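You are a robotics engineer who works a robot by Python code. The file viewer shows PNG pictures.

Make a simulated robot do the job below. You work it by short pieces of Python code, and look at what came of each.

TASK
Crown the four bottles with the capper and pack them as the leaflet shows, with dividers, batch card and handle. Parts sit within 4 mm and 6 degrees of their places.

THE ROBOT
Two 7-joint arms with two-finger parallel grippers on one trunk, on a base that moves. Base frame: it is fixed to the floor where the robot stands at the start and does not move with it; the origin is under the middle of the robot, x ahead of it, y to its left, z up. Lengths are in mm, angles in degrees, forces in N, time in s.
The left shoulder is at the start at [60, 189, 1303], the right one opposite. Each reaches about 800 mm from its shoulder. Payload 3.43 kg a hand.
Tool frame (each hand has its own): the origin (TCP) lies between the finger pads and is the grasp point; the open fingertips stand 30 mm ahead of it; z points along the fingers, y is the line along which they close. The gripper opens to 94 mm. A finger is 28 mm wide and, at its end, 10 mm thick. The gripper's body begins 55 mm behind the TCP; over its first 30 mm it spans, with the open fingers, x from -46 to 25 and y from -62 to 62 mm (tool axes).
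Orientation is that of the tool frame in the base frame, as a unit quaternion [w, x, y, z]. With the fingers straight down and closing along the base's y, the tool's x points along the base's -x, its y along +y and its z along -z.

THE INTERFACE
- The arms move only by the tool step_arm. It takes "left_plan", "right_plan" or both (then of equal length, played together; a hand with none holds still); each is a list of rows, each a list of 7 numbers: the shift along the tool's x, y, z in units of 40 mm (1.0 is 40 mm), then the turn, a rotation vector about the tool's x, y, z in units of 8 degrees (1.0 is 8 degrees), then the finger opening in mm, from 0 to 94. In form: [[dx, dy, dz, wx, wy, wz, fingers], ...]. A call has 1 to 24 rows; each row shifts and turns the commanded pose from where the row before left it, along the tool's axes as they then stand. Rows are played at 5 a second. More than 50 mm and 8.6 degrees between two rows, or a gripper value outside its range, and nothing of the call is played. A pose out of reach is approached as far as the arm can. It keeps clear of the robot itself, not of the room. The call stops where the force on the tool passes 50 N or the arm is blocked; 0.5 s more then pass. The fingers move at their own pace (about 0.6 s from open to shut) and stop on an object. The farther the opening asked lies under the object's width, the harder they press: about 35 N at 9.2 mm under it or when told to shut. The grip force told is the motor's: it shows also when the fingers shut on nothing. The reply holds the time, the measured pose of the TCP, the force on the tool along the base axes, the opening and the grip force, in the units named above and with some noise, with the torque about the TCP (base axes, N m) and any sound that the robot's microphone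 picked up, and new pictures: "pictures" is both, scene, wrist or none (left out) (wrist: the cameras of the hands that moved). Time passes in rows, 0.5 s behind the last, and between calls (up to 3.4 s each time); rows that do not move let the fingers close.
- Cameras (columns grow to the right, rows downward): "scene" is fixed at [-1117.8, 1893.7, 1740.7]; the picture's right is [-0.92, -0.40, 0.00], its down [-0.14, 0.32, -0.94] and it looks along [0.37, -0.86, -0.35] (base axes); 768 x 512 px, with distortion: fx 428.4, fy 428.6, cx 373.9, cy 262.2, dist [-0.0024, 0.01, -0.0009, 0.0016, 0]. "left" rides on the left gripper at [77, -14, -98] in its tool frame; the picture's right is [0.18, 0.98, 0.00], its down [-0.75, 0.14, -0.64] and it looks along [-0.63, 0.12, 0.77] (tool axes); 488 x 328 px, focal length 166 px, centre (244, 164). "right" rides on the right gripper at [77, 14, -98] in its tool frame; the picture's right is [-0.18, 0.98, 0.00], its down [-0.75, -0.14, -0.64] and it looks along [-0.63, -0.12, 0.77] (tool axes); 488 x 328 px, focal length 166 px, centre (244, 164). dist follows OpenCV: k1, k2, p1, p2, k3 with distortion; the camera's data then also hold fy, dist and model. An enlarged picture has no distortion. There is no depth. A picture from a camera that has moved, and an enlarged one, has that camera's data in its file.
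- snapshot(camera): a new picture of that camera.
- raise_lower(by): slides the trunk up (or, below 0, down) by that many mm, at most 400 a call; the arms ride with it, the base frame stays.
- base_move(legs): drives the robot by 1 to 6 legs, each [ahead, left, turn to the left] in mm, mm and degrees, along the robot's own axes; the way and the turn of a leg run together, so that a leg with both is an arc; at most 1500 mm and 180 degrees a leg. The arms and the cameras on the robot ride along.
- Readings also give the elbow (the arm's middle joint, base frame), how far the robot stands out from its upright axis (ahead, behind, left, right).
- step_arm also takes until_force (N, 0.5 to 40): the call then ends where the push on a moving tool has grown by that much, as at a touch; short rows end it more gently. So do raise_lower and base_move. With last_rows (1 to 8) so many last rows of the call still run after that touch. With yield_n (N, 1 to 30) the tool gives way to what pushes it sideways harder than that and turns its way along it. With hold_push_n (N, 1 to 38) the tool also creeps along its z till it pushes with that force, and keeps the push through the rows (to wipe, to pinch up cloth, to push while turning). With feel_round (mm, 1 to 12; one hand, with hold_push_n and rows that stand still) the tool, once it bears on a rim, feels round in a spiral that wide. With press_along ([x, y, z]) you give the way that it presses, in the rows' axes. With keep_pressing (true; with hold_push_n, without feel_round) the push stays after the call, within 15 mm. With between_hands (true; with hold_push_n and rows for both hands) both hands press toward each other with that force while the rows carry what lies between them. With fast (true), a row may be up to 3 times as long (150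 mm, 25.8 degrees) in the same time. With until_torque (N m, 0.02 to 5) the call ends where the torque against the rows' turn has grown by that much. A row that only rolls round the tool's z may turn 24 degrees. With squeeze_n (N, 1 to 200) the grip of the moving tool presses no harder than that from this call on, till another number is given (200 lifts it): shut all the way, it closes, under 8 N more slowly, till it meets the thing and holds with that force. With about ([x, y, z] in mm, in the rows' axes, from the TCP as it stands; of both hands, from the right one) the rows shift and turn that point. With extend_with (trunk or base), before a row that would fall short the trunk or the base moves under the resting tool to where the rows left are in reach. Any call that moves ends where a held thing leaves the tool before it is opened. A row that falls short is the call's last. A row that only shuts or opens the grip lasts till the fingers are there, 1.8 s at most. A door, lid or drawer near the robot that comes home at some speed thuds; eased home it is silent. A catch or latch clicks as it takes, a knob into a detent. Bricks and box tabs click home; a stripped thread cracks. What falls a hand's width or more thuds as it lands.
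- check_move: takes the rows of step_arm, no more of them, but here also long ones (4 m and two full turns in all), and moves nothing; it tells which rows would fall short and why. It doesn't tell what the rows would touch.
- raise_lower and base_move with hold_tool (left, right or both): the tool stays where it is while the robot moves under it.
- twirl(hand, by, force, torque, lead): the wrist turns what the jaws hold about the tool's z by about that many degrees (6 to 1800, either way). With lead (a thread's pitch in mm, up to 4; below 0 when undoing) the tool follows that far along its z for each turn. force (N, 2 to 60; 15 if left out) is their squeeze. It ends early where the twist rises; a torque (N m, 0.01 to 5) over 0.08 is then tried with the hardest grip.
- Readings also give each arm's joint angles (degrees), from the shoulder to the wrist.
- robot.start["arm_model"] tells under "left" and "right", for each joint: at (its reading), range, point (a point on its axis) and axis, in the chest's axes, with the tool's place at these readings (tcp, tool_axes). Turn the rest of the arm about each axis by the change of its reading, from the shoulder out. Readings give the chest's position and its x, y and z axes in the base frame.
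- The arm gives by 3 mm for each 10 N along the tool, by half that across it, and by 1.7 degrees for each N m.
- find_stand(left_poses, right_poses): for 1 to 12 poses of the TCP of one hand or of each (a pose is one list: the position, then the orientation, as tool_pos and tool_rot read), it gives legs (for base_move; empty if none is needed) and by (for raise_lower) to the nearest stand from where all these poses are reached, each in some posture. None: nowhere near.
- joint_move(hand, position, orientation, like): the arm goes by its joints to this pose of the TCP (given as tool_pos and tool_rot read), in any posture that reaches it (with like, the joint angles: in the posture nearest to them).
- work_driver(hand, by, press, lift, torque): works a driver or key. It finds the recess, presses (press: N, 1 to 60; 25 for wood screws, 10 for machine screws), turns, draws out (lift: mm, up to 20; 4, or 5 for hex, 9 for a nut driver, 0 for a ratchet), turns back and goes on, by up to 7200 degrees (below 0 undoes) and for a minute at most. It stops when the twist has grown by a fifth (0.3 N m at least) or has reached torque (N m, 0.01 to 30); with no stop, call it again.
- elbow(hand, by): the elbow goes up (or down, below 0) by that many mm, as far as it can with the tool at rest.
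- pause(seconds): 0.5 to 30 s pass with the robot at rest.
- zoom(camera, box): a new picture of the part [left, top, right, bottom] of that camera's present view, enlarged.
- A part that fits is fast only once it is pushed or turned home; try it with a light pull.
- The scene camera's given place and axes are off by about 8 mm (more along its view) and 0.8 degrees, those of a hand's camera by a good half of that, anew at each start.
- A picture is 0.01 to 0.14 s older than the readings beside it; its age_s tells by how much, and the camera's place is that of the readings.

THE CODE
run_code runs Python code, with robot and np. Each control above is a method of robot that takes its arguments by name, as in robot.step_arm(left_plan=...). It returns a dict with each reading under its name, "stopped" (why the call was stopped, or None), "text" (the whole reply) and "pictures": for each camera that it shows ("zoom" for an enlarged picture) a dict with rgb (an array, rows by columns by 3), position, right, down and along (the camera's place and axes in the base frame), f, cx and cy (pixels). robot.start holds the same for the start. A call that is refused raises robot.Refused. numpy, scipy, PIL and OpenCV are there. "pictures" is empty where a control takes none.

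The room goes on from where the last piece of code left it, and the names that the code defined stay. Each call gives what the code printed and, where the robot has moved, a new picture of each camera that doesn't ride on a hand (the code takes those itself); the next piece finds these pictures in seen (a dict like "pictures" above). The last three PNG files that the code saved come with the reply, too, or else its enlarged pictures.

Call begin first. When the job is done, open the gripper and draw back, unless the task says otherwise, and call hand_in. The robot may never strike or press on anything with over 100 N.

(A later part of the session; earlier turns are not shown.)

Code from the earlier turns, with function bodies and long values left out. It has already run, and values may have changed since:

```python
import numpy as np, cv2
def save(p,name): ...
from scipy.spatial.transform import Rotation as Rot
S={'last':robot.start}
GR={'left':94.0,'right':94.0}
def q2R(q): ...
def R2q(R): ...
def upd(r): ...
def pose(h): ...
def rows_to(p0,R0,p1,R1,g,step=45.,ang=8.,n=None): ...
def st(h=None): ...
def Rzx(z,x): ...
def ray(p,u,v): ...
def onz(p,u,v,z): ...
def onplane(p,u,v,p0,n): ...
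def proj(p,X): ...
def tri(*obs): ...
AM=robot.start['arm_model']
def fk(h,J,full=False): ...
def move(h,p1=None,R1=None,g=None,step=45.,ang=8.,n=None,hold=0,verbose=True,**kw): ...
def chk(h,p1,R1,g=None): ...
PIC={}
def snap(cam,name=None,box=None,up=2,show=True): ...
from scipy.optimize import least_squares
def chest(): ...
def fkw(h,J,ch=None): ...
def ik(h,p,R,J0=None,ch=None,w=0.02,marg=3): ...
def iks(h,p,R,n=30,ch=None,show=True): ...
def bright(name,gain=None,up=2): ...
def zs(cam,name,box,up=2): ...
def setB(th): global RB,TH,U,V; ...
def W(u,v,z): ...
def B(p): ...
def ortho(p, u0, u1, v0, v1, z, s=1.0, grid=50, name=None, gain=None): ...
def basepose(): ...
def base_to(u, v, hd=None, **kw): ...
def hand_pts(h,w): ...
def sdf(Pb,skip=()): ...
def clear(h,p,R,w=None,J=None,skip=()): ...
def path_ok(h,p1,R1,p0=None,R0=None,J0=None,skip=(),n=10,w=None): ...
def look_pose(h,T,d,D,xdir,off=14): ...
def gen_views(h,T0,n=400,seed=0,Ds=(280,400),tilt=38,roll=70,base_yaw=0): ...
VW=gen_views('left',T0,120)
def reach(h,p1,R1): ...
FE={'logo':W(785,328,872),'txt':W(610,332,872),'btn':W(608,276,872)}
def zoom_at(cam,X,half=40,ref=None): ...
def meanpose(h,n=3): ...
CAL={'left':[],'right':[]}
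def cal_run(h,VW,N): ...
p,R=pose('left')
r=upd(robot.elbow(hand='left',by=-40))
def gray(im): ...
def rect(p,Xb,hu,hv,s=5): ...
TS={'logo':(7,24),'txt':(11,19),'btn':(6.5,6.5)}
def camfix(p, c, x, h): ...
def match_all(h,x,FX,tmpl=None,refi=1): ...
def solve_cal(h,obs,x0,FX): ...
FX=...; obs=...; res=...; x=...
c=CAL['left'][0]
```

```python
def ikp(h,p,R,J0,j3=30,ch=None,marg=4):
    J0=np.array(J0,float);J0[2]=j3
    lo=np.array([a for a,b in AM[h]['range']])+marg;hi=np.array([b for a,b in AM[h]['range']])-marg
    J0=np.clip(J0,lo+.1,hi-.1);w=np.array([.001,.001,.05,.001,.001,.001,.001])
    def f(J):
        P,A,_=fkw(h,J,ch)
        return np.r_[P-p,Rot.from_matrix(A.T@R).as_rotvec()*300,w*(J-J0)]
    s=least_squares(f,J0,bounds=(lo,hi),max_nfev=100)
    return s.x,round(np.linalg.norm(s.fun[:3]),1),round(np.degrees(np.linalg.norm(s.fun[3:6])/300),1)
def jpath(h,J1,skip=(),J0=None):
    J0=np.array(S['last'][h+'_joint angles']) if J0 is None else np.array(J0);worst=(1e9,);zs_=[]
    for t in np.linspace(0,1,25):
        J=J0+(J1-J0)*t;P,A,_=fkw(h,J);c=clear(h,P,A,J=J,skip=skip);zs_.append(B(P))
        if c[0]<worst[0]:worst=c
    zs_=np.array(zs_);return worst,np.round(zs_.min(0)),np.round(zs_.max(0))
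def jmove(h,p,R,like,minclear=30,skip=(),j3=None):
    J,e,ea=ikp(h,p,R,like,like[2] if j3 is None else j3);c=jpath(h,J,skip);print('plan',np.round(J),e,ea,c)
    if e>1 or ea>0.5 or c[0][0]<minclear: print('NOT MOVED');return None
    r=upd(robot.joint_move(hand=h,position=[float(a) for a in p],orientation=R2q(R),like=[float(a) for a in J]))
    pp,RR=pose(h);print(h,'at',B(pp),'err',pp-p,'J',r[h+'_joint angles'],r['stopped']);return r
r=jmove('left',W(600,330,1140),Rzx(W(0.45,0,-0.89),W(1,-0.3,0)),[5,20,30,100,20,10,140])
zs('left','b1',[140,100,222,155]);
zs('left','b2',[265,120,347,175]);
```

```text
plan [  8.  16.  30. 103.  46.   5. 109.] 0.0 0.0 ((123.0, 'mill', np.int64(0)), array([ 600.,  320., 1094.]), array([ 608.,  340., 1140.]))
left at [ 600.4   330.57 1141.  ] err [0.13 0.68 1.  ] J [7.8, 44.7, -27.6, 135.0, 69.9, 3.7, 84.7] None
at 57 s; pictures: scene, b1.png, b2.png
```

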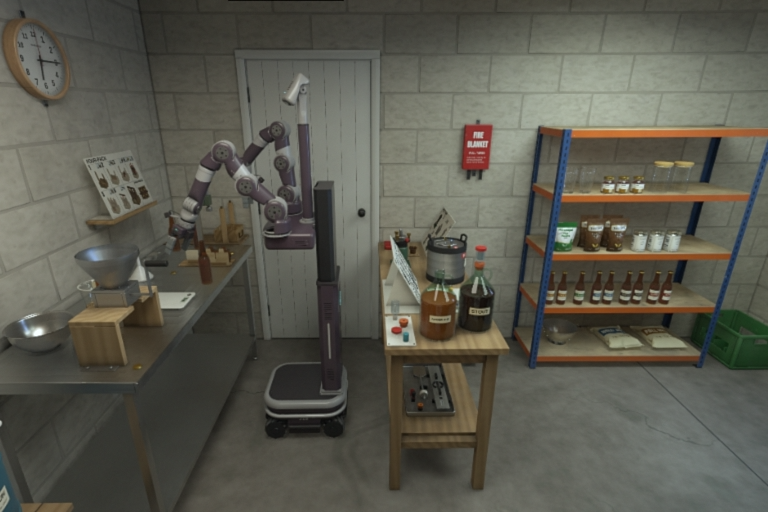

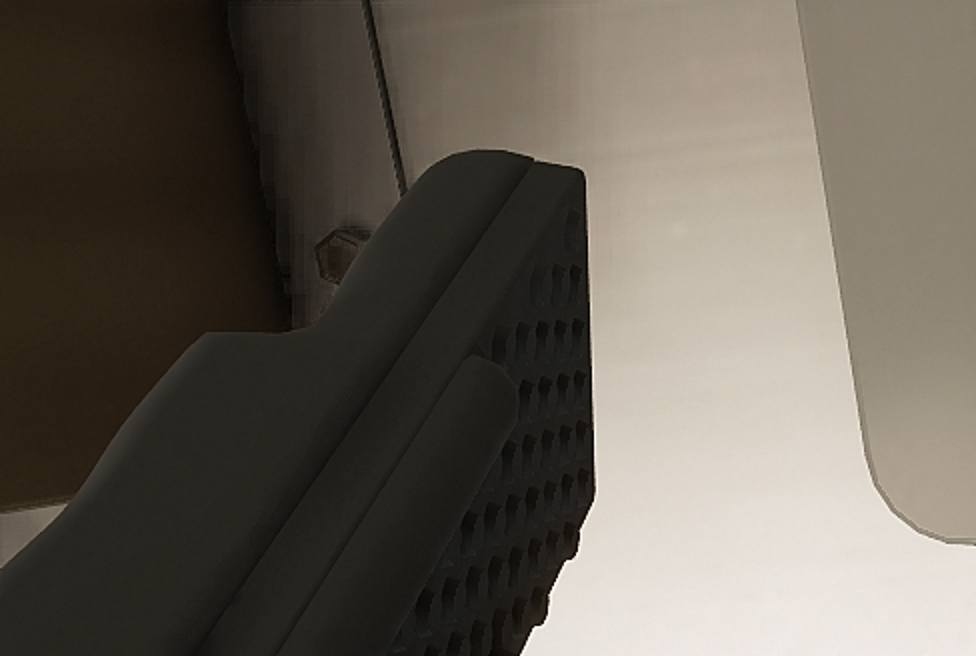

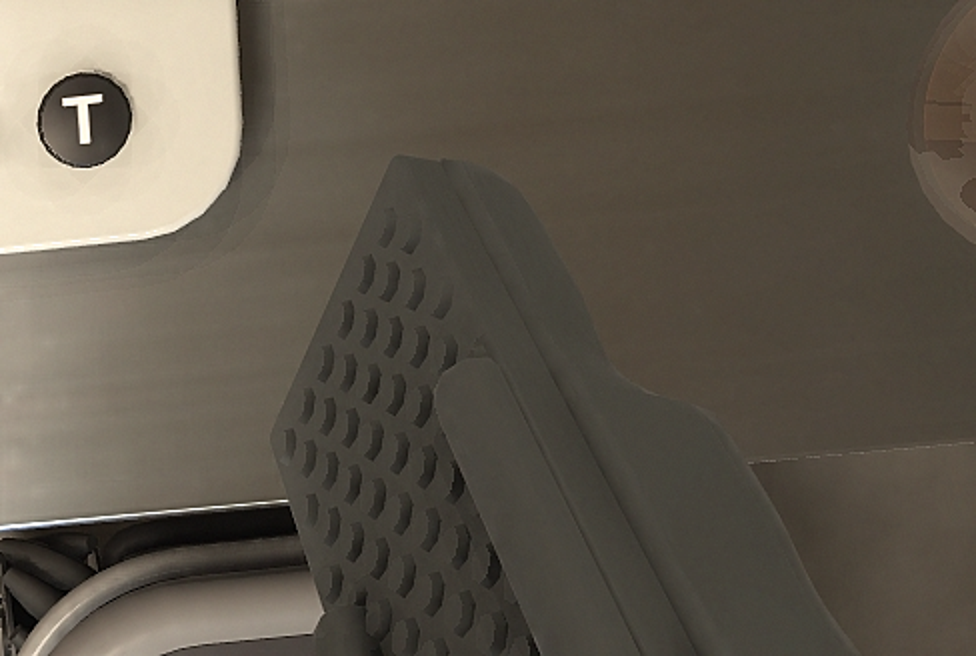

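```python
def to_tool(pic,h,x=None):
    # camera of this picture in the tool frame, from the exact nominal mount plus correction x
    q=dict(pic);M=MOUNT[h]
    x=np.zeros(6) if x is None else x;dR=Rot.from_rotvec(x[3:]).as_matrix()
    q['position']=M[0]+x[:3];q['right']=dR@M[1];q['down']=dR@M[2];q['along']=dR@M[3];return q
def est_mount(h,cs):
    a=np.mean([[c['R'].T@(c['full']['position']-c['p'])]+[c['R'].T@c['full'][k] for k in ('right','down','along')] for c in cs],0)
    Q=Rot.from_matrix(a[1:].T).as_matrix();return [a[0],Q[:,0],Q[:,1],Q[:,2]]
MOUNT={'left':est_mount('left',CAL['left'])};print(np.round(MOUNT['left'],4).tolist())
for xx in (None,x):
    q1=to_tool(PIC['b1'],'left',xx);q2=to_tool(PIC['b2'],'left',xx)
    print([onplane(q1,u/2,v/2,[0,-47,0],[0,1,0]) for u,v in [(585,171),(595,497)]],[onplane(q2,u/2,v/2,[0,47,0],[0,1,0]) for u,v in [(396,155),(270,437)]])
r=upd(robot.elbow(hand='left',by=-30)); print(r['text'])
```

```text
[[75.9672, -14.1388, -98.115], [0.1832, 0.9831, 0.0009], [-0.7542, 0.1411, -0.6413], [-0.6306, 0.1168, 0.7673]]
[array([ 14.88, -47.  ,  27.77]), array([-11.18, -47.  ,  28.13])] [array([12.2, 47. , 33.6]), array([-14.9 ,  47.  ,  33.61])]
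[array([ 10.48, -47.  ,  38.15]), array([-17.9 , -47.  ,  39.09])] [array([15.18, 47.  , 31.28]), array([-10.61,  47.  ,  30.71])]
time: 59.3
left_tool_pos: [409.0, 549.8, 1138.9]
left_tool_rot: [-0.085, 0.972, 0.051, 0.215]
left_force: [-0.8, -1.2, 0.0]
left_torque: [0.03, 0.01, 0.0]
left_gripper_width: 94.0
left_grasp_force: 0.0
left_joint angles: [7.7, 44.8, -27.5, 134.9, 69.9, 3.7, 84.7]
left_elbow: [189.5, 429.9, 1548.6]
right_tool_pos: [421.5, 30.2, 1241.9]
right_tool_rot: [0.0, -0.213, 0.977, 0.0]
right_force: [0.1, -0.2, 0.4]
right_torque: [0.02, 0.01, 0.01]
right_gripper_width: 93.9
right_grasp_force: 0.0
right_joint angles: [12.9, 4.3, -12.5, 142.7, -0.1, 45.5, -12.9]
right_elbow: [207.2, -13.7, 1613.6]
trunk travel left (down, up): [-865.0, 125.0]
robot x, y, heading: [51.4, 128.1, 24.4]
stands out: [540.0, 247.0, 299.0, 305.0]
chest position: [52.9, 129.6, 1291.9]
chest axes: [[0.9099, 0.4149, -0.0013], [-0.4149, 0.9099, 0.0], [0.0012, 0.0006, 1.0]]
stops so far: 1
at 59 s; pictures: scene
```

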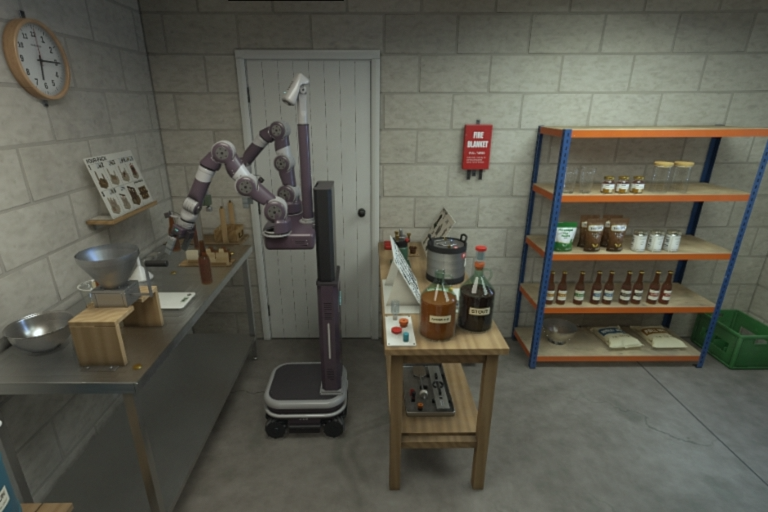

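```python
for c in CAL['left']:
    print([np.round(c['R'].T@(q['position']-c['p']),2) for q in [c['full']]+list(c['z'].values())], np.degrees(Rot.from_matrix(np.column_stack([c['R'].T@c['full'][k] for k in ('right','down','along')])@np.column_stack(MOUNT['left'][1:]).T).as_rotvec()))
r=upd(robot.elbow(hand='left',by=20)); st('left')
for i in range(6):
    r=robot.snapshot(camera='left');print(list(r.keys()) if i==0 else '', r['pictures']['left']['position'],r['pictures']['left']['along'].round(4).tolist())
for i in range(6):
    r=upd(robot.pause(seconds=0.5));print(r['left_tool_pos'],r['left_tool_rot'])
```

```text
[array([ 76.74, -13.79, -98.59]), array([ 76.74, -13.79, -98.59]), array([ 76.74, -13.79, -98.59]), array([ 76.74, -13.79, -98.59])] [-0.08  0.13 -0.04]
[array([ 74.52, -13.4 , -97.51]), array([ 74.52, -13.4 , -97.51]), array([ 74.52, -13.4 , -97.51]), array([ 74.52, -13.4 , -97.51])] [ 0.04 -0.05 -0.04]
[array([ 75.73, -15.96, -98.15]), array([ 75.73, -15.96, -98.15]), array([ 75.73, -15.96, -98.15]), array([ 75.73, -15.96, -98.15])] [ 0.08 -0.02  0.05]
[array([ 74.7 , -14.42, -97.72]), array([ 74.7 , -14.42, -97.72]), array([ 74.7 , -14.42, -97.72]), array([ 74.7 , -14.42, -97.72])] [ 0.01 -0.05 -0.04]
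[array([ 77.66, -14.57, -97.51]), array([ 77.66, -14.57, -97.51]), array([ 77.66, -14.57, -97.51]), array([ 77.66, -14.57, -97.51])] [ 0.07 -0.12 -0.05]
[array([ 76.45, -12.7 , -99.22]), array([ 76.45, -12.7 , -99.22]), array([ 76.45, -12.7 , -99.22]), array([ 76.45, -12.7 , -99.22])] [-0.12  0.1   0.13]
left p [ 408.9  549.8 1139. ] z [ 0.41  0.19 -0.89] x [0.9  0.06 0.43] F [ 0.2  0.4 -0.4] T [ 0.   -0.01  0.01] w 94.0 gf 0.1 
   J [7.7, 44.8, -27.5, 134.9, 69.9, 3.7, 84.7] elb [189.5, 429.9, 1548.6]
['stopped', 'text', 'taken', 'pictures'] [ 435.2  549.1 1261.7] [-0.2397, -0.0127, -0.9708]
 [ 435.2  549.1 1261.7] [-0.2397, -0.0127, -0.9708]
 [ 435.2  549.1 1261.7] [-0.2397, -0.0127, -0.9708]
 [ 435.2  549.1 1261.7] [-0.2397, -0.0127, -0.9708]
 [ 435.2  549.1 1261.7] [-0.2397, -0.0127, -0.9708]
 [ 435.2  549.1 1261.7] [-0.2397, -0.0127, -0.9708]
[408.8, 549.8, 1139.2] [-0.085, 0.971, 0.052, 0.215]
[408.8, 549.7, 1139.2] [-0.085, 0.971, 0.052, 0.215]
[408.9, 549.8, 1139.1] [-0.085, 0.972, 0.052, 0.215]
[409.0, 549.8, 1138.9] [-0.085, 0.972, 0.052, 0.215]
[408.9, 549.8, 1139.0] [-0.085, 0.972, 0.052, 0.215]
[408.8, 549.8, 1139.2] [-0.084, 0.971, 0.052, 0.216]
at 63 s; pictures: scene
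```

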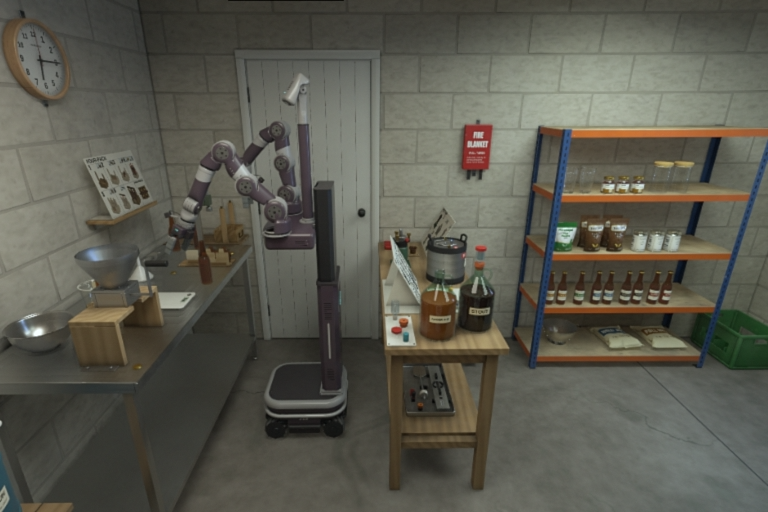

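```python
MOUNT['left'][0]=np.array([77,-14,-98.])
for c in CAL['left']:
    d=c['full']['position']-(c['p']+c['R']@MOUNT['left'][0]);print(B(c['p']),'diff',d, 'J',c['J'])
camfix_a=camfix
def camfix_b(p,c,x,h):
    q=to_tool(p,h,x);R=c['R'];q['position']=c['p']+R@q['position']
    for k in ('right','down','along'):q[k]=R@q[k]
    return q
camfix=camfix_b
xb=np.zeros(6);FXb=dict(FX)
for it in range(2):
    obs,TM=match_all('left',xb,FXb);xb,FXb,res=solve_cal('left',obs,xb,FXb)
print({n:B(X) for n,X in FXb.items()});print(res.reshape(-1,2).T)
camfix=camfix_a
```

```text
[ 528.02  382.33 1076.5 ] diff [-0.65  0.14  0.11] J [38.9, 14.2, 62.3, 89.5, 95.2, 48.7, -25.8]
[ 620.64  293.81 1053.  ] diff [-1.53 -1.52 -1.45] J [-2.9, 8.3, 81.0, 50.2, 153.3, -21.4, 33.2]
[ 619.41  276.88 1109.63] diff [-1.78 -1.32 -0.75] J [-10.2, 2.5, 83.7, 42.6, 145.6, -41.0, 105.6]
[ 653.36  200.96 1122.8 ] diff [-1.4  -1.44 -1.24] J [-22.6, 29.5, 59.6, 32.6, 142.3, -64.4, 80.9]
[ 623.73  359.81 1043.3 ] diff [ 0.91  0.38 -0.13] J [17.8, 56.8, -8.4, 110.1, 78.5, 19.8, 50.0]
[ 673.68  281.47 1036.07] diff [-1.35 -0.85  0.95] J [-3.2, 66.0, -14.1, 92.0, -16.3, 28.0, 133.3]
rms 0.579 dt [ 1.09 -0.35 -3.69] drot [-0.11 -0.01  0.71] sd [1.49 1.88 3.08] [0.49 0.25 0.72]
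rms 0.582 dt [ 1.11 -0.18 -3.63] drot [-0.06 -0.02  0.65] sd [1.5  1.89 3.1 ] [0.49 0.25 0.73]
{'logo': array([782.09, 325.75, 878.87]), 'txt': array([609.18, 329.83, 878.75]), 'btn': array([607.66, 274.15, 879.47])}
[[ 0.3   0.36 -0.08 -0.31 -1.24 -0.2   0.15  0.52  0.32 -0.05 -0.69  0.24  0.28  0.54  0.28 -0.07 -0.79  0.45]
 [-0.38  0.84 -0.84  0.9  -0.98  0.12  0.05  0.54 -0.78  0.61 -0.77  0.55  0.14  0.34 -0.71  0.57 -1.    0.8 ]]
at 63 s; pictures: none, as the robot has not moved
```

```python
FE={n:FX[n] for n in FX}
VW=gen_views('left',W(680,315,878),70,seed=1,Ds=(215,290),tilt=35)+gen_views('left',W(700,315,878),70,seed=2,Ds=(380,480),tilt=30)
VW=[v for v in VW if ikp('left',v[0],v[1],v[2],0)[0][3]<125]
print(len(VW))
cal_run('left',VW,12)
for nm,cf in (('pic',camfix_a),('tool',camfix_b)):
    camfix=cf;xx=np.zeros(6);F_=dict(FX)
    for it in range(2):
        obs,TM=match_all('left',xx,F_);xx,F_,res=solve_cal('left',obs,xx,F_)
    print(nm,{n:B(X) for n,X in F_.items()})
camfix=camfix_a
```

```text
54
left at [432.2 553.2 999.9] err [-0.92  0.7   1.75] ang 0.3 F [0.2, 0.2, 0.3] w 94.0 J [8.4, 67.2, -22.0, 121.0, 139.7, 12.3, 68.2]
   settled [-0.89  0.93  2.02] [0.05 0.05 0.05]
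left at [ 363.1  632.  1186.5] err [-0.98 -1.64 -1.53] ang 0.4 F [-0.1, 0.5, -0.4] w 94.0 J [29.7, 40.0, -17.4, 120.3, 57.0, 32.3, 114.9]
   settled [-0.91 -1.64 -1.53] [0.05 0.   0.  ]
left at [ 413.1  570.9 1007.4] err [ 1.27 -0.17 -1.15] ang 0.4 F [0.0, -0.6, 0.3] w 94.0 J [16.0, 60.5, -7.4, 111.4, 96.4, 17.7, 60.2]
   settled [ 0.94  0.13 -0.81] [0.09 0.   0.09]
left at [433.9 524.8 981.3] err [0.02 1.05 1.47] ang 0.4 F [0.4, -0.3, 0.3] w 94.0 J [-3.4, 20.3, 80.7, 51.4, 95.4, -11.5, 69.6]
   settled [0.32 1.05 1.97] [0. 0. 0.]
left at [396.1 499.6 963.4] err [-0.8   0.65 -1.8 ] ang 0.3 F [-0.4, 0.8, 0.0] w 94.0 J [-6.7, 15.2, 96.3, 57.6, 25.9, -37.1, 161.8]
   settled [-0.87  0.85 -1.9 ] [0.05 0.   0.  ]
left at [452.4 507.  989.4] err [ 2.   -2.5   0.92] ang 0.6 F [0.7, 0.1, 0.5] w 94.0 J [-11.0, 30.4, 60.1, 69.1, 73.3, -23.6, 131.4]
   settled [ 1.87 -0.8   2.02] [0.17 0.08 0.08]
left at [ 456.9  508.  1144.1] err [-3.05  0.31 -2.18] ang 0.3 F [0.7, 0.2, 0.1] w 94.0 J [-8.0, 30.8, 13.4, 97.4, 146.1, -28.0, 84.4]
   settled [-3.25 -0.19 -2.08] [0. 0. 0.]
left at [ 497.2  531.1 1152.8] err [1.44 1.19 2.31] ang 0.3 F [-0.8, -0.8, -0.5] w 94.0 J [-6.7, 41.2, 5.9, 84.8, 155.8, -39.4, 56.3]
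   settled [1.6  1.29 2.27] [0.05 0.   0.05]
left at [476.6 529.9 987.5] err [ 1.55 -2.13 -2.75] ang 0.3 F [0.7, 0.2, 0.5] w 94.0 J [-5.8, 61.0, 9.8, 76.7, 152.8, -31.6, 25.4]
   settled [ 1.88 -3.3  -2.02] [0.24 0.61 0.24]
left at [ 525.5  499.4 1157. ] err [-3.39 -0.55 -0.51] ang 0.2 F [1.6, 0.9, -0.1] w 94.0 J [-14.1, 43.7, 6.7, 79.4, 144.9, -44.8, 52.2]
   settled [-3.05 -0.55 -0.31] [0.05 0.28 0.08]
left at [ 550.7  428.7 1124.4] err [0.17 5.52 1.29] ang 0.4 F [0.8, -0.2, 0.4] w 94.0 J [-26.5, 62.7, 2.1, 58.6, 141.5, -70.7, 69.7]
   settled [1.13 4.79 1.49] [0.05 0.05 0.  ]
left at [ 469.4  502.7 1136.5] err [ 1.23 -1.1  -2.44] ang 0.1 F [0.7, 1.2, 0.2] w 94.0 J [-12.4, 28.1, 21.6, 95.5, 119.1, -27.1, 98.9]
   settled [ 1.06 -1.3  -2.27] [0.17 0.   0.05]
skip logo 8 0.14
skip logo 9 0.08
skip logo 14 0.09
rms 0.485 dt [ 1.62  2.32 -2.19] drot [ 0.26 -0.17  0.43] sd [0.43 0.46 1.01] [0.13 0.06 0.23]
skip logo 8 0.12
skip logo 9 0.07
skip logo 14 0.08
rms 0.479 dt [ 1.61  2.36 -2.22] drot [ 0.27 -0.17  0.42] sd [0.43 0.45 1.  ] [0.13 0.06 0.23]
pic {'logo': array([784.24, 326.38, 877.74]), 'txt': array([610.08, 329.79, 878.07]), 'btn': array([608.59, 273.85, 879.16])}
skip logo 8 0.3
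skip logo 9 0.22
skip logo 14 0.17
rms 0.666 dt [-0.62  1.22 -1.63] drot [0.15 0.1  0.56] sd [0.59 0.62 1.38] [0.18 0.08 0.32]
skip logo 8 0.32
skip logo 9 0.25
skip logo 14 0.2
rms 0.666 dt [-0.6   1.24 -1.64] drot [0.16 0.1  0.55] sd [0.59 0.63 1.38] [0.18 0.08 0.32]
tool {'logo': array([781.05, 326.14, 878.81]), 'txt': array([609.25, 329.46, 879.11]), 'btn': array([607.78, 274.33, 880.05])}
at 101 s; pictures: scene, 250_zoom.png, 251_zoom.png, 252_zoom.png
```

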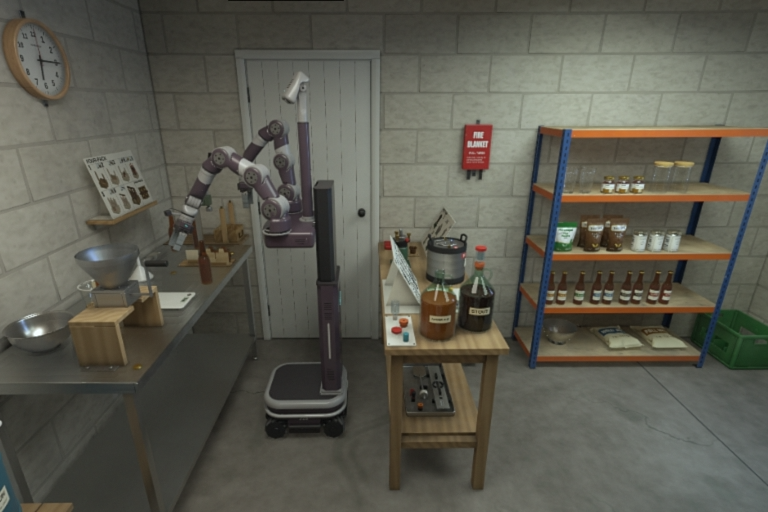

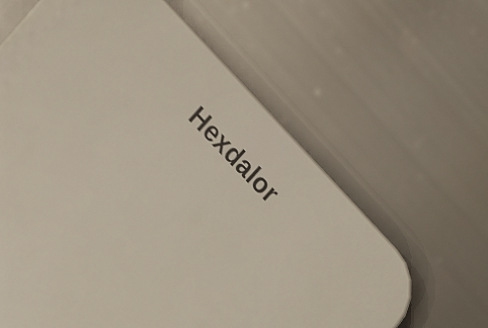

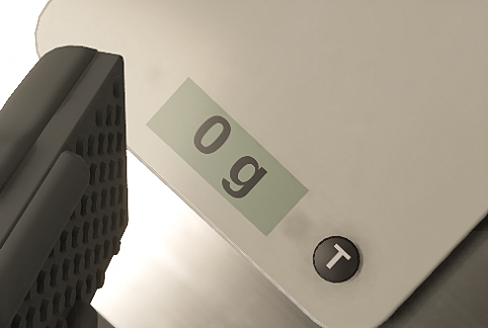

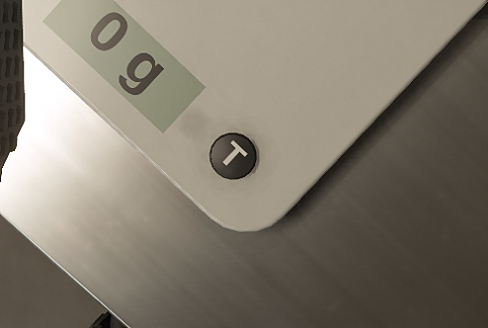

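```python
FING={'left':[(PIC['b1'],585/2,171/2,1,-47),(PIC['b1'],595/2,497/2,-1,-47),(PIC['b2'],396/2,155/2,1,47),(PIC['b2'],270/2,437/2,-1,47)]}
def camfix_m(p,c,x,h):
    qa=camfix_a(p,c,x,h);qb=camfix_b(p,c,x,h);qa['position']=ALPHA*qa['position']+(1-ALPHA)*qb['position'];return qa
def solve_cal2(h,obs,x0,FX):
    names=list(FE)
    def f(y):
        out=[]
        for n,i,px,mx in obs:
            c=CAL[h][i];q=camfix(c['z'][n],c,y[:6],h);X=y[6+3*names.index(n):9+3*names.index(n)]
            out+=list((proj(q,X)-px)/q['f']*((X-q['position'])@q['along'])/0.5)
        xc,zc,hw=y[15:18]
        for pic,u,v,sx,yy in FING[h]:
            q=to_tool(pic,h,y[:6]);X=np.array([xc+sx*hw,yy,zc])
            out+=list((proj(q,X)-[u,v])/q['f']*((X-q['position'])@q['along'])/0.15)
        return np.r_[out,xc/0.5,(zc-30)/0.7,(hw-13.4)/0.5]
    s=least_squares(f,np.r_[x0,np.concatenate([FX[n] for n in names]),0,30,13.4],x_scale=np.r_[[1]*3,[.003]*3,[1]*12])
    cov=np.linalg.inv(s.jac.T@s.jac);nb=2*len(obs)
    print('rms',(s.fun[:nb].std()*.5).round(3),'fing',s.fun[nb:-3]*.15,s.x[15:],'\n  dt',s.x[:3],'drot',np.degrees(s.x[3:6]),'sd',np.sqrt(np.diag(cov))[:3],np.degrees(np.sqrt(np.diag(cov))[3:6]))
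    return s.x[:6],{n:s.x[6+3*k:9+3*k] for k,n in enumerate(names)},s.fun[:nb]*.5
camfix=camfix_m
for ALPHA in (0,0.5,0.75,1.0):
    print(ALPHA);xx,F_,res=solve_cal2('left',obs,np.zeros(6),FX);print('  ',{n:B(X) for n,X in F_.items()})
D=np.array([c['full']['position']-(c['p']+c['R']@MOUNT['left'][0]) for c in CAL['left']])
for d,c in zip(D,CAL['left']):print(B(d),c['R'].T@d,c['J'],B(c['p']))
```

```text
0
rms 0.591 fing [-0.02  0.04  0.04  0.04 -0.1  -0.07  0.06  0.01] [ 0.4  29.79 13.33] 
  dt [-0.43  2.4  -2.25] drot [0.44 0.08 0.36] sd [0.34 0.16 0.59] [0.04 0.05 0.08]
   {'logo': array([781.08, 326.24, 878.19]), 'txt': array([608.68, 328.76, 878.5 ]), 'btn': array([607.49, 273.42, 879.46])}
0.5
rms 0.394 fing [-0.04  0.06  0.02  0.07 -0.11 -0.07  0.02 -0.01] [ 0.86 29.97 13.35] 
  dt [ 0.26  2.13 -1.92] drot [ 0.34 -0.02  0.33] sd [0.34 0.16 0.59] [0.04 0.05 0.08]
   {'logo': array([780.59, 325.97, 877.9 ]), 'txt': array([608.22, 328.56, 878.28]), 'btn': array([607.02, 273.21, 879.26])}
0.75
rms 0.403 fing [-0.05  0.07  0.01  0.08 -0.12 -0.07 -0.   -0.02] [ 1.1  30.06 13.35] 
  dt [ 0.6   2.   -1.75] drot [ 0.29 -0.07  0.31] sd [0.34 0.16 0.59] [0.04 0.05 0.08]
   {'logo': array([780.35, 325.83, 877.75]), 'txt': array([607.99, 328.46, 878.17]), 'btn': array([606.78, 273.11, 879.16])}
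1.0
rms 0.488 fing [-0.06  0.08  0.    0.1  -0.13 -0.07 -0.02 -0.03] [ 1.33 30.15 13.36] 
  dt [ 0.95  1.87 -1.59] drot [ 0.24 -0.11  0.3 ] sd [0.34 0.16 0.59] [0.04 0.05 0.08]
   {'logo': array([780.11, 325.69, 877.61]), 'txt': array([607.76, 328.35, 878.07]), 'btn': array([606.55, 273.  , 879.06])}
[-0.54  0.4   0.11] [-0.26  0.21 -0.59] [38.9, 14.2, 62.3, 89.5, 95.2, 48.7, -25.8] [ 528.02  382.33 1076.5 ]
[-2.02 -0.75 -1.45] [-2.48  0.6   0.49] [-2.9, 8.3, 81.0, 50.2, 153.3, -21.4, 33.2] [ 620.64  293.81 1053.  ]
[-2.16 -0.46 -0.75] [-1.27 -1.96 -0.15] [-10.2, 2.5, 83.7, 42.6, 145.6, -41.0, 105.6] [ 619.41  276.88 1109.63]
[-1.87 -0.72 -1.24] [-2.3  -0.42  0.28] [-22.6, 29.5, 59.6, 32.6, 142.3, -64.4, 80.9] [ 653.36  200.96 1122.8 ]
[ 0.99 -0.03 -0.13] [ 0.66 -0.57  0.49] [17.8, 56.8, -8.4, 110.1, 78.5, 19.8, 50.0] [ 623.73  359.81 1043.3 ]
[-1.59 -0.21  0.95] [-0.55  1.3  -1.22] [-3.2, 66.0, -14.1, 92.0, -16.3, 28.0, 133.3] [ 673.68  281.47 1036.07]
[-1.85 -0.81 -0.54] [-2.03 -0.46 -0.2 ] [8.4, 67.2, -22.0, 121.0, 139.6, 12.3, 68.0] [ 623.39  323.27 1000.17]
[-1.8   0.29 -2.01] [-2.3 -1.2  0.8] [29.7, 40.0, -17.4, 120.2, 57.0, 32.3, 114.9] [ 593.29  423.46 1186.5 ]
[-1.21  0.91  0.16] [-1.16 -0.62 -0.78] [16.1, 60.4, -7.4, 111.4, 96.7, 17.8, 59.8] [ 613.08  347.53 1007.73]
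[-2.1   0.53 -0.7 ] [-2.26  0.12 -0.24] [-3.3, 20.2, 80.9, 51.3, 95.3, -11.4, 69.7] [613.25 296.42 981.8 ]
[-1.37 -0.17  0.04] [-0.92  0.02 -1.03] [-6.7, 15.2, 96.3, 57.5, 26.1, -37.0, 161.6] [568.14 289.58 963.3 ]
[-3.07 -0.    0.2 ] [-2.36 -1.06 -1.68] [-10.9, 30.5, 60.0, 69.0, 73.3, -23.5, 131.3] [622.98 274.26 990.5 ]
[-0.95  0.27 -1.89] [-1.08 -0.98  1.56] [-8.0, 30.8, 13.4, 97.4, 146.1, -28.0, 84.4] [ 626.51  271.32 1144.2 ]
[-1.98  0.09  0.01] [-1.57 -1.14 -0.42] [-6.7, 41.2, 5.9, 84.8, 155.8, -39.3, 56.3] [ 673.35  275.94 1152.77]
[-2.04  0.33 -0.19] [-2.07 -0.17  0.08] [-5.8, 60.9, 9.8, 76.7, 152.7, -31.5, 25.6] [653.75 282.21 988.23]
[0.24 0.95 0.6 ] [ 0.59 -0.98 -0.14] [-14.1, 43.7, 6.7, 79.3, 144.9, -44.9, 52.0] [ 686.    235.18 1157.2 ]
[-2.13 -0.12 -0.51] [-2.09 -0.66  0.03] [-26.4, 62.7, 2.1, 58.6, 141.5, -70.6, 69.6] [ 679.75  159.47 1124.6 ]
[-0.35  0.25  0.18] [-0.05 -0.41 -0.21] [-12.4, 28.1, 21.6, 95.5, 119.3, -27.2, 98.9] [ 635.82  261.56 1136.67]
at 101 s; pictures: none, as the robot has not moved
```

```python
ALPHA=0.5
XC={}
XC['left'],FXL,_=solve_cal2('left',obs,np.zeros(6),FX)
tp=W(470,380,1280);tR=Rzx(W(0.6,0,-0.8),W(1,0,0))
print(reach('left',tp,tR),path_ok('left',tp,tR))
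r=move('left',tp,tR)
r=base_to(100,240)
st()
tp=W(540,150,1240);tR=Rzx(W(0.45,0.1,-0.89),W(1,0.3,0))
o=iks('right',tp,tR,10)
```

```text
rms 0.394 fing [-0.04  0.06  0.02  0.07 -0.11 -0.07  0.02 -0.01] [ 0.86 29.97 13.35] 
  dt [ 0.26  2.13 -1.92] drot [ 0.34 -0.02  0.33] sd [0.34 0.16 0.59] [0.04 0.05 0.08]
(True, 'every row is in reach') ((99.7, 'bA', np.int64(12)), np.float64(0.0), np.float64(0.0), array([ 28.,  -4.,  -5., 146.,  62.,  19.,  96.]))
left at [ 262.9  541.3 1282. ] err [-6.25  0.14  2.  ] ang 0.4 F [0.2, 0.0, -0.1] w 94.0 J [29.0, -3.1, -7.5, 147.8, 61.9, 19.5, 95.9]
base [100.17 243.06   0.  ] 24.6 None
left p [ 200.2  677.  1281.3] z [ 0.55  0.25 -0.8 ] x [0.73 0.34 0.6 ] F [-0.7  0.   0.5] T [ 0.    0.04 -0.04] w 94.0 gf 0.0 
   J [29.0, -3.1, -7.5, 147.8, 61.7, 19.4, 96.1] elb [-35.8, 450.9, 1622.8]
right p [ 359.3  165.2 1242.7] z [ 0. -0. -1.] x [-0.91 -0.42 -0.  ] F [-0.4 -0.8 -0.1] T [-0.02 -0.03  0.02] w 93.9 gf 0.0 
   J [12.9, 5.2, -12.2, 143.4, -0.1, 43.5, -12.8] elb [150.6, 121.3, 1622.6]
0 solutions
at 105 s; pictures: scene
```

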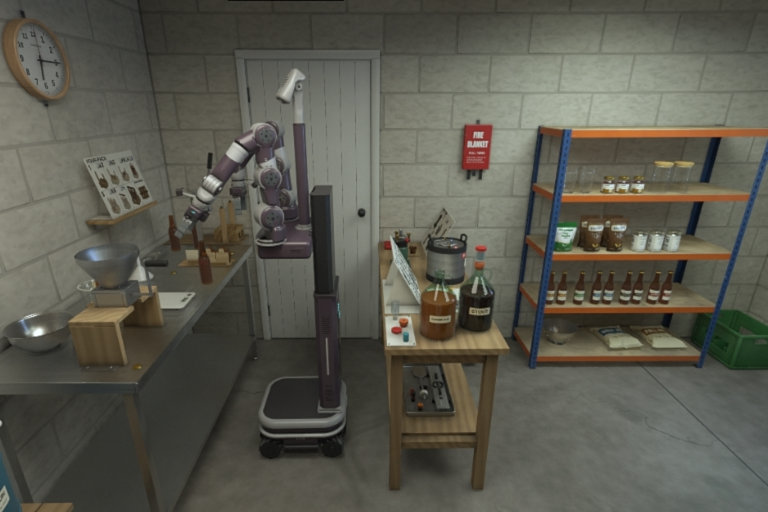

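```python
p,R=pose('right')
R1=R@Rot.from_euler('z',-140,degrees=True).as_matrix();tp=W(480,100,1220)
print(reach('right',tp,R1),path_ok('right',tp,R1))
r=move('right',tp,R1)
VW=gen_views('right',W(680,315,878),70,seed=3,Ds=(230,300),tilt=35,roll=60,base_yaw=-30)+gen_views('right',W(700,315,878),70,seed=4,Ds=(330,450),tilt=32,roll=60,base_yaw=-30)
VW=[v for v in VW if ikp('right',v[0],v[1],v[2],0)[0][3]<125]
print(len(VW))
FE=dict(FXL)
cal_run('right',VW,12)
```

```text
(True, 'every row is in reach') ((112.7, 'bA', np.int64(1)), np.float64(0.0), np.float64(0.0), array([  -8.,   21.,  -12.,  128.,   -0.,   43., -131.]))
right at [ 393.6  286.8 1219.8] err [-1.21 -3.94 -0.2 ] ang 0.4 F [-0.7, 0.6, 0.7] w 93.9 J [-8.0, 17.9, -7.7, 126.7, 0.2, 42.8, -132.2]
40
right at [ 350.6  533.  1080.3] err [-3.37  0.46 -1.03] ang 0.3 F [-0.3, 0.1, -0.5] w 93.9 J [-52.4, 41.2, 20.0, 100.7, -105.1, 40.0, -42.3]
   settled [-3.44  0.79 -1.23] [0.05 0.12 0.  ]
right at [ 465.8  460.6 1189.7] err [3.54 0.4  0.52] ang 0.3 F [-0.5, 0.6, -0.3] w 93.9 J [-21.1, 34.3, -4.1, 105.1, -2.5, 24.3, -96.0]
   settled [3.34 0.47 0.42] [0.   0.05 0.  ]
right at [457.7 567.4 992. ] err [-1.82 -3.31 -1.65] ang 0.5 F [-1.2, -0.3, 0.7] w 93.9 J [-33.6, 75.5, -4.7, 64.4, -20.8, 37.7, -114.1]
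   settled [-1.69 -2.98 -1.71] [0.05 0.05 0.05]
right at [387.5 573.7 985.4] err [1.72 2.4  2.5 ] ang 0.4 F [0.3, -0.5, -0.6] w 93.9 J [-51.0, 70.2, 9.6, 70.7, -74.1, 46.0, -35.2]
   settled [1.66 2.6  2.57] [0.05 0.   0.05]
right at [ 377.2  559.6 1005.4] err [ 1.03  0.51 -1.15] ang 0.4 F [0.4, -0.6, 0.0] w 93.9 J [-51.9, 64.8, 9.5, 79.4, -77.2, 45.5, -0.9]
   settled [ 1.06  0.51 -1.25] [0.05 0.   0.  ]
right at [ 439.6  532.9 1046.4] err [-1.16 -0.06  0.12] ang 0.4 F [-1.2, 0.1, 0.2] w 93.9 J [-32.6, 57.6, -3.1, 94.1, -43.6, 15.8, -66.7]
   settled [-1.13  0.04  0.09] [0.05 0.   0.05]
right at [ 463.3  553.7 1030.8] err [ 3.24 -0.17  0.35] ang 0.4 F [0.1, -0.5, -0.1] w 93.9 J [-29.7, 67.0, -8.9, 83.1, -13.1, 23.2, -159.5]
   settled [ 3.14 -0.43  0.31] [0.   0.05 0.05]
right at [ 443.4  502.4 1110.8] err [-3.45 -0.24 -0.11] ang 0.3 F [0.0, 0.3, -0.2] w 93.9 J [-27.5, 35.3, 14.4, 99.7, -70.4, 4.5, -86.5]
   settled [-2.25 -0.5   0.16] [1.06 0.05 0.47]
right at [ 377.3  571.9 1070.8] err [-0.3   2.79 -1.41] ang 0.4 F [0.3, -0.1, -0.2] w 93.9 J [-50.2, 45.8, 25.6, 73.0, -67.3, 41.6, -64.8]
   settled [ 1.27  2.46 -0.48] [0.9  0.17 0.8 ]
right at [ 446.   575.4 1024.4] err [ 1.57 -1.99 -1.65] ang 0.5 F [0.0, 0.1, 0.0] w 93.9 J [-37.8, 63.5, 9.1, 63.4, -34.4, 37.2, -117.1]
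   settled [ 1.5  -2.09 -1.75] [0.05 0.   0.  ]
right at [ 470.6  550.2 1027.7] err [-4.46  0.38  0.81] ang 0.2 F [-0.1, -0.3, 0.2] w 93.9 J [-27.5, 60.4, 8.1, 69.3, -2.8, 28.2, -150.7]
   settled [-4.56  0.48  0.81] [0. 0. 0.]
right at [ 451.7  506.8 1036.5] err [ 0.64 -1.4   1.4 ] ang 0.3 F [-0.1, -0.5, 0.8] w 93.9 J [-22.8, 41.9, 27.2, 80.9, 43.0, 10.1, -171.4]
   settled [ 0.27 -1.64  1.43] [0.05 0.05 0.05]
at 150 s; pictures: scene, 365_zoom.png, 366_zoom.png, 367_zoom.png
```

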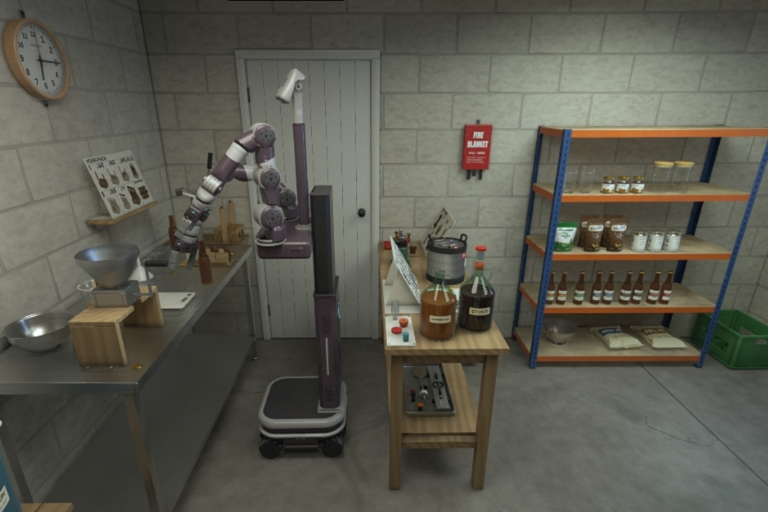

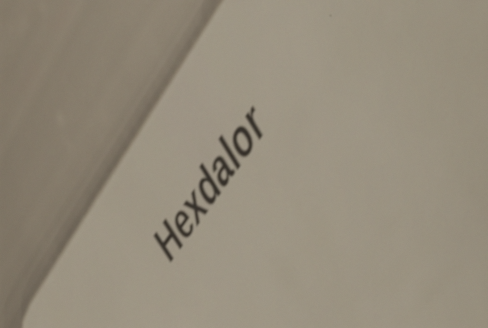

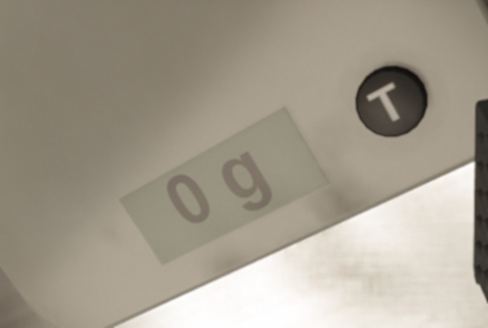

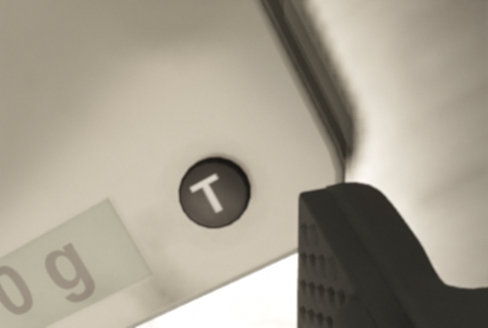

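```python
MOUNT['right']=est_mount('right',CAL['right']);print(np.round(MOUNT['right'],4).tolist())
MOUNT['right'][0]=np.array([77,14,-98.])
for nm,cf in (('pic',camfix_a),('tool',camfix_b),('mix',camfix_m)):
    camfix=cf;xx=np.zeros(6);F_=dict(FXL)
    for it in range(2):
        obsR,TMR=match_all('right',xx,F_);xx,F_,res=solve_cal('right',obsR,xx,F_)
    print(nm,{n:B(X) for n,X in F_.items()})
zs('right','r1',[140,120,222,175]);
zs('right','r2',[265,100,347,155]);
```

```text
[[76.8955, 15.1763, -97.7408], [-0.1843, 0.9829, -0.0001], [-0.7535, -0.1414, -0.6421], [-0.6311, -0.1182, 0.7666]]
skip txt 2 0.53
skip txt 7 0.67
skip txt 10 0.64
rms 1.506 dt [-1.   -1.86 10.89] drot [-0.68 -0.38 -0.12] sd [1.95 1.7  4.38] [0.57 0.25 1.22]
skip txt 2 0.51
skip txt 7 0.64
skip txt 10 0.62
skip btn 2 0.67
rms 1.424 dt [-1.1  -2.47 11.72] drot [-0.73 -0.43 -0.23] sd [1.86 1.63 4.31] [0.55 0.25 1.17]
pic {'logo': array([769.8 , 321.91, 879.98]), 'txt': array([609.13, 326.1 , 879.3 ]), 'btn': array([605.68, 272.57, 880.45])}
skip txt 2 0.56
skip txt 7 0.61
skip txt 10 0.57
skip btn 2 0.51
rms 1.264 dt [-2.14 -3.72  9.04] drot [-1.42 -0.08  1.18] sd [1.63 1.46 3.84] [0.48 0.22 1.03]
skip txt 2 0.56
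skip txt 7 0.59
skip txt 10 0.56
skip btn 2 0.49
skip btn 3 0.69
rms 0.514 dt [ 1.14 -0.29  0.31] drot [-0.78  0.09  0.59] sd [0.7  0.64 1.65] [0.19 0.09 0.41]
tool {'logo': array([777.78, 320.85, 878.46]), 'txt': array([607.06, 325.25, 877.77]), 'btn': array([604.29, 270.24, 878.39])}
skip txt 2 0.53
skip txt 7 0.65
skip txt 10 0.62
skip btn 2 0.63
rms 1.351 dt [-1.93 -2.57 11.24] drot [-1.05 -0.25  0.67] sd [1.75 1.55 4.07] [0.51 0.24 1.11]
skip txt 2 0.53
skip txt 7 0.63
skip txt 10 0.61
skip btn 2 0.61
rms 1.308 dt [-1.68 -2.58 10.34] drot [-1.01 -0.24  0.54] sd [1.7  1.51 3.97] [0.5  0.23 1.08]
mix {'logo': array([771.22, 320.64, 879.92]), 'txt': array([609.16, 326.75, 879.24]), 'btn': array([605.01, 273.29, 880.33])}
at 150 s; pictures: r1.png, r2.png
```

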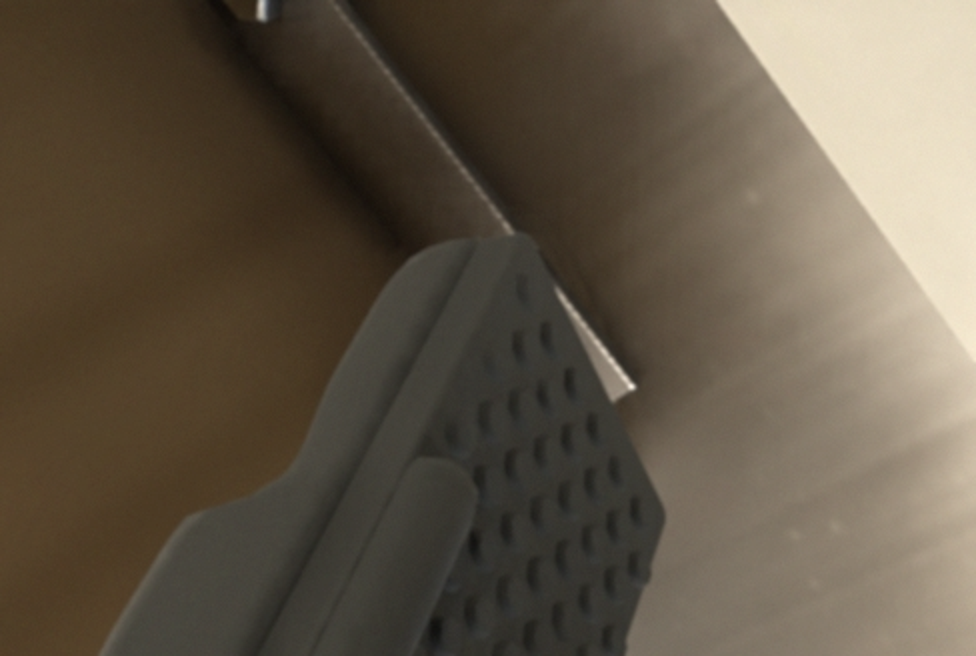

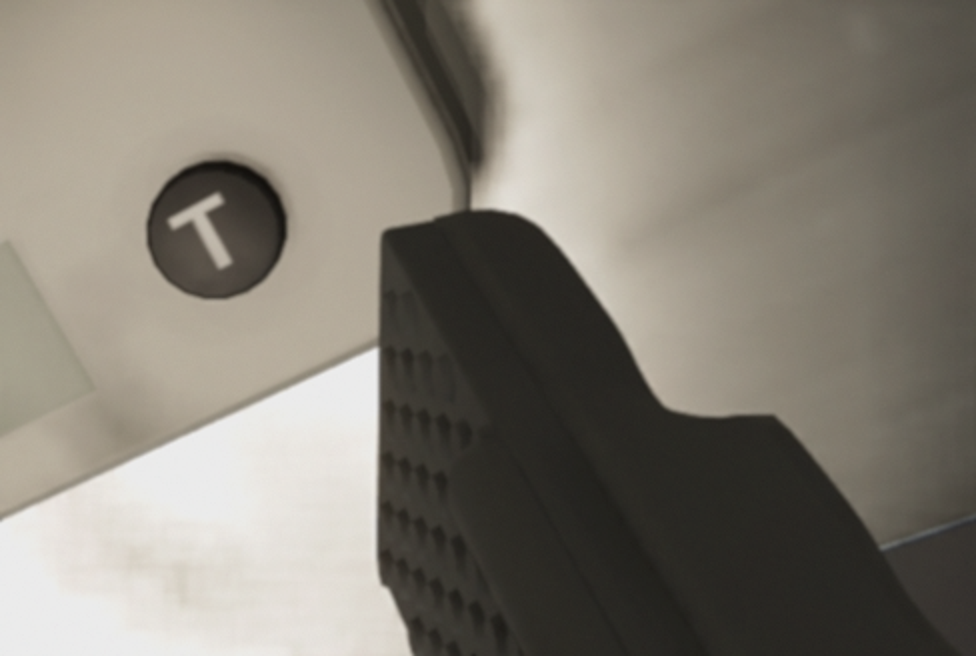

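```python
FING['right']=[(PIC['r1'],529/2,235/2,1,-46.95),(PIC['r1'],666/2,517/2,-1,-46.95),(PIC['r2'],382/2,232/2,1,46.95),(PIC['r2'],378/2,562/2,-1,46.95)]
camfix=camfix_m
obsR2=[o for o in obsR if o[3]>0.8];print(len(obsR2))
for ALPHA in (0,1,0.5):
    xx,FXR,res=solve_cal2('right',obsR2,np.zeros(6),FXL);print('  ',{n:B(X) for n,X in FXR.items()})
XC['right']=xx
def truepos(h,FXh,TMh):
    # tool offset seen by the camera: where the logo and text appear against where they are
    pm,Rm=pose(h);full=robot.snapshot(camera=h)['pictures'][h];c=dict(p=pm,R=Rm);out=[]
    for n in ('logo','btn'):
        z=zoom_at(h,FXh[n],40,full);q=camfix_b(z,c,XC[h],h);Xb=B(FXh[n]);hu,hv=TS[n];m=8
        im=rect(q,Xb,hu+m,hv+m);res=cv2.matchTemplate(im,TMh[n],cv2.TM_CCOEFF_NORMED);_,mx,_,(cx,cy)=cv2.minMaxLoc(res)
        dx=0.5*(res[cy,cx-1]-res[cy,cx+1])/(res[cy,cx-1]-2*mx+res[cy,cx+1]);dy=0.5*(res[cy-1,cx]-res[cy+1,cx])/(res[cy-1,cx]-2*mx+res[cy+1,cx])
        out.append([m-(cy+dy)/5,m-(cx+dx)/5])
    return B(pm)[:2]-np.mean(out,0),B(pm),B(full['position']-Rm@MOUNT[h][0])
def nudge(h,d,dr=None,n=1,g=None,**kw):
    p0,R0=pose(h);R1=R0 if dr is None else Rot.from_rotvec(np.radians(dr)).as_matrix()@R0
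    return move(h,p0+np.array(d,float),R1,g=g,n=n,verbose=False,**kw)
nudge('right',W(0,0,15))
t0=truepos('right',FXR,TMR);cum=np.zeros(3)
for d in [(1,0,0),(1,0,0),(1,0,0),(-1,0,0),(-1,0,0),(0,1,0),(0,1,0),(0,-1,0),(0,-1,0),(5,0,0),(0,5,0),(-5,0,0),(0,-5,0),(0,0,20),(0,0,-20),(0,0,0)]:
    nudge('right',W(*d));cum+=d;t=truepos('right',FXR,TMR)
    print('cmd',cum,'seen',t[0]-t0[0],'read',t[1]-t0[1],'pic',t[2]-t0[2])
```

```text
31
rms 0.611 fing [ 0.01 -0.04  0.15 -0.11  0.01  0.05  0.06  0.06] [ 0.3  28.74 13.28] 
  dt [-0.05  2.42  4.9 ] drot [-0.28  0.1   0.44] sd [0.43 0.21 0.67] [0.05 0.08 0.09]
   {'logo': array([775.13, 320.52, 879.28]), 'txt': array([608.66, 325.48, 878.08]), 'btn': array([605.67, 271.65, 878.59])}
rms 0.549 fing [-0.02 -0.09  0.16 -0.17  0.05  0.11  0.02  0.11] [ 0.47 28.84 13.32] 
  dt [0.83 2.25 5.38] drot [-0.3  -0.2   0.35] sd [0.43 0.21 0.67] [0.05 0.08 0.09]
   {'logo': array([773.62, 319.45, 879.2 ]), 'txt': array([607.78, 324.21, 878.25]), 'btn': array([604.71, 270.42, 878.47])}
rms 0.444 fing [-0.   -0.07  0.15 -0.14  0.03  0.08  0.04  0.08] [ 0.39 28.79 13.3 ] 
  dt [0.39 2.34 5.14] drot [-0.29 -0.05  0.39] sd [0.43 0.21 0.67] [0.05 0.08 0.09]
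   {'logo': array([774.37, 319.98, 879.23]), 'txt': array([608.22, 324.85, 878.17]), 'btn': array([605.19, 271.04, 878.53])}
cmd [1. 0. 0.] seen [1.23 0.63] read [ 1.25  0.09 -1.6 ] pic [ 1.98 -0.93  2.72]
cmd [2. 0. 0.] seen [1.58 0.16] read [ 2.22  0.52 -0.9 ] pic [2.08 0.64 0.39]
cmd [3. 0. 0.] seen [4.05 0.88] read [ 3.42 -0.46 -1.9 ] pic [ 4.18  0.67 -1.41]
cmd [2. 0. 0.] seen [2.83 0.49] read [ 2.09  0.47 -1.7 ] pic [2.56 0.57 0.42]
cmd [1. 0. 0.] seen [1.62 0.03] read [ 0.12  0.27 -1.3 ] pic [ 2.07 -0.34  0.79]
cmd [1. 1. 0.] seen [ 1.35 -0.11] read [1.6  1.58 0.1 ] pic [ 2.26 -0.59  2.  ]
cmd [1. 2. 0.] seen [1.45 1.13] read [ 1.9   1.99 -0.9 ] pic [0.81 1.   1.39]
cmd [1. 1. 0.] seen [0.03 0.82] read [-0.2   0.53  0.7 ] pic [1.01 0.53 2.5 ]
cmd [1. 0. 0.] seen [ 0.63 -0.04] read [-0.2   0.53  0.8 ] pic [0.74 0.37 2.69]
cmd [6. 0. 0.] seen [ 5.19 -1.42] read [ 6.08 -1.13  0.3 ] pic [ 5.85 -0.97  2.19]
cmd [6. 5. 0.] seen [6.29 4.38] read [ 5.97  4.63 -0.8 ] pic [6.74 3.02 1.04]
cmd [1. 5. 0.] seen [1.06 4.99] read [ 0.91  4.86 -0.2 ] pic [-0.07  4.66  1.51]
cmd [1. 0. 0.] seen [1.28 0.18] read [ 0.2  -0.53  0.6 ] pic [ 0.7  -1.27  2.25]
cmd [ 1.  0. 20.] seen [ 1.55 -0.15] read [ 1.52 -1.25 20.2 ] pic [ 2.61 -0.53 22.61]
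cmd [1. 0. 0.] seen [ 2.3  -0.11] read [ 1.13 -0.19 -0.2 ] pic [ 2.18 -0.65  1.86]
cmd [1. 0. 0.] seen [0.89 0.18] read [-0.29 -0.64 -0.8 ] pic [ 1.08 -0.68  0.85]
at 160 s; pictures: scene, 434_zoom.png, 437_zoom.png, 438_zoom.png
```

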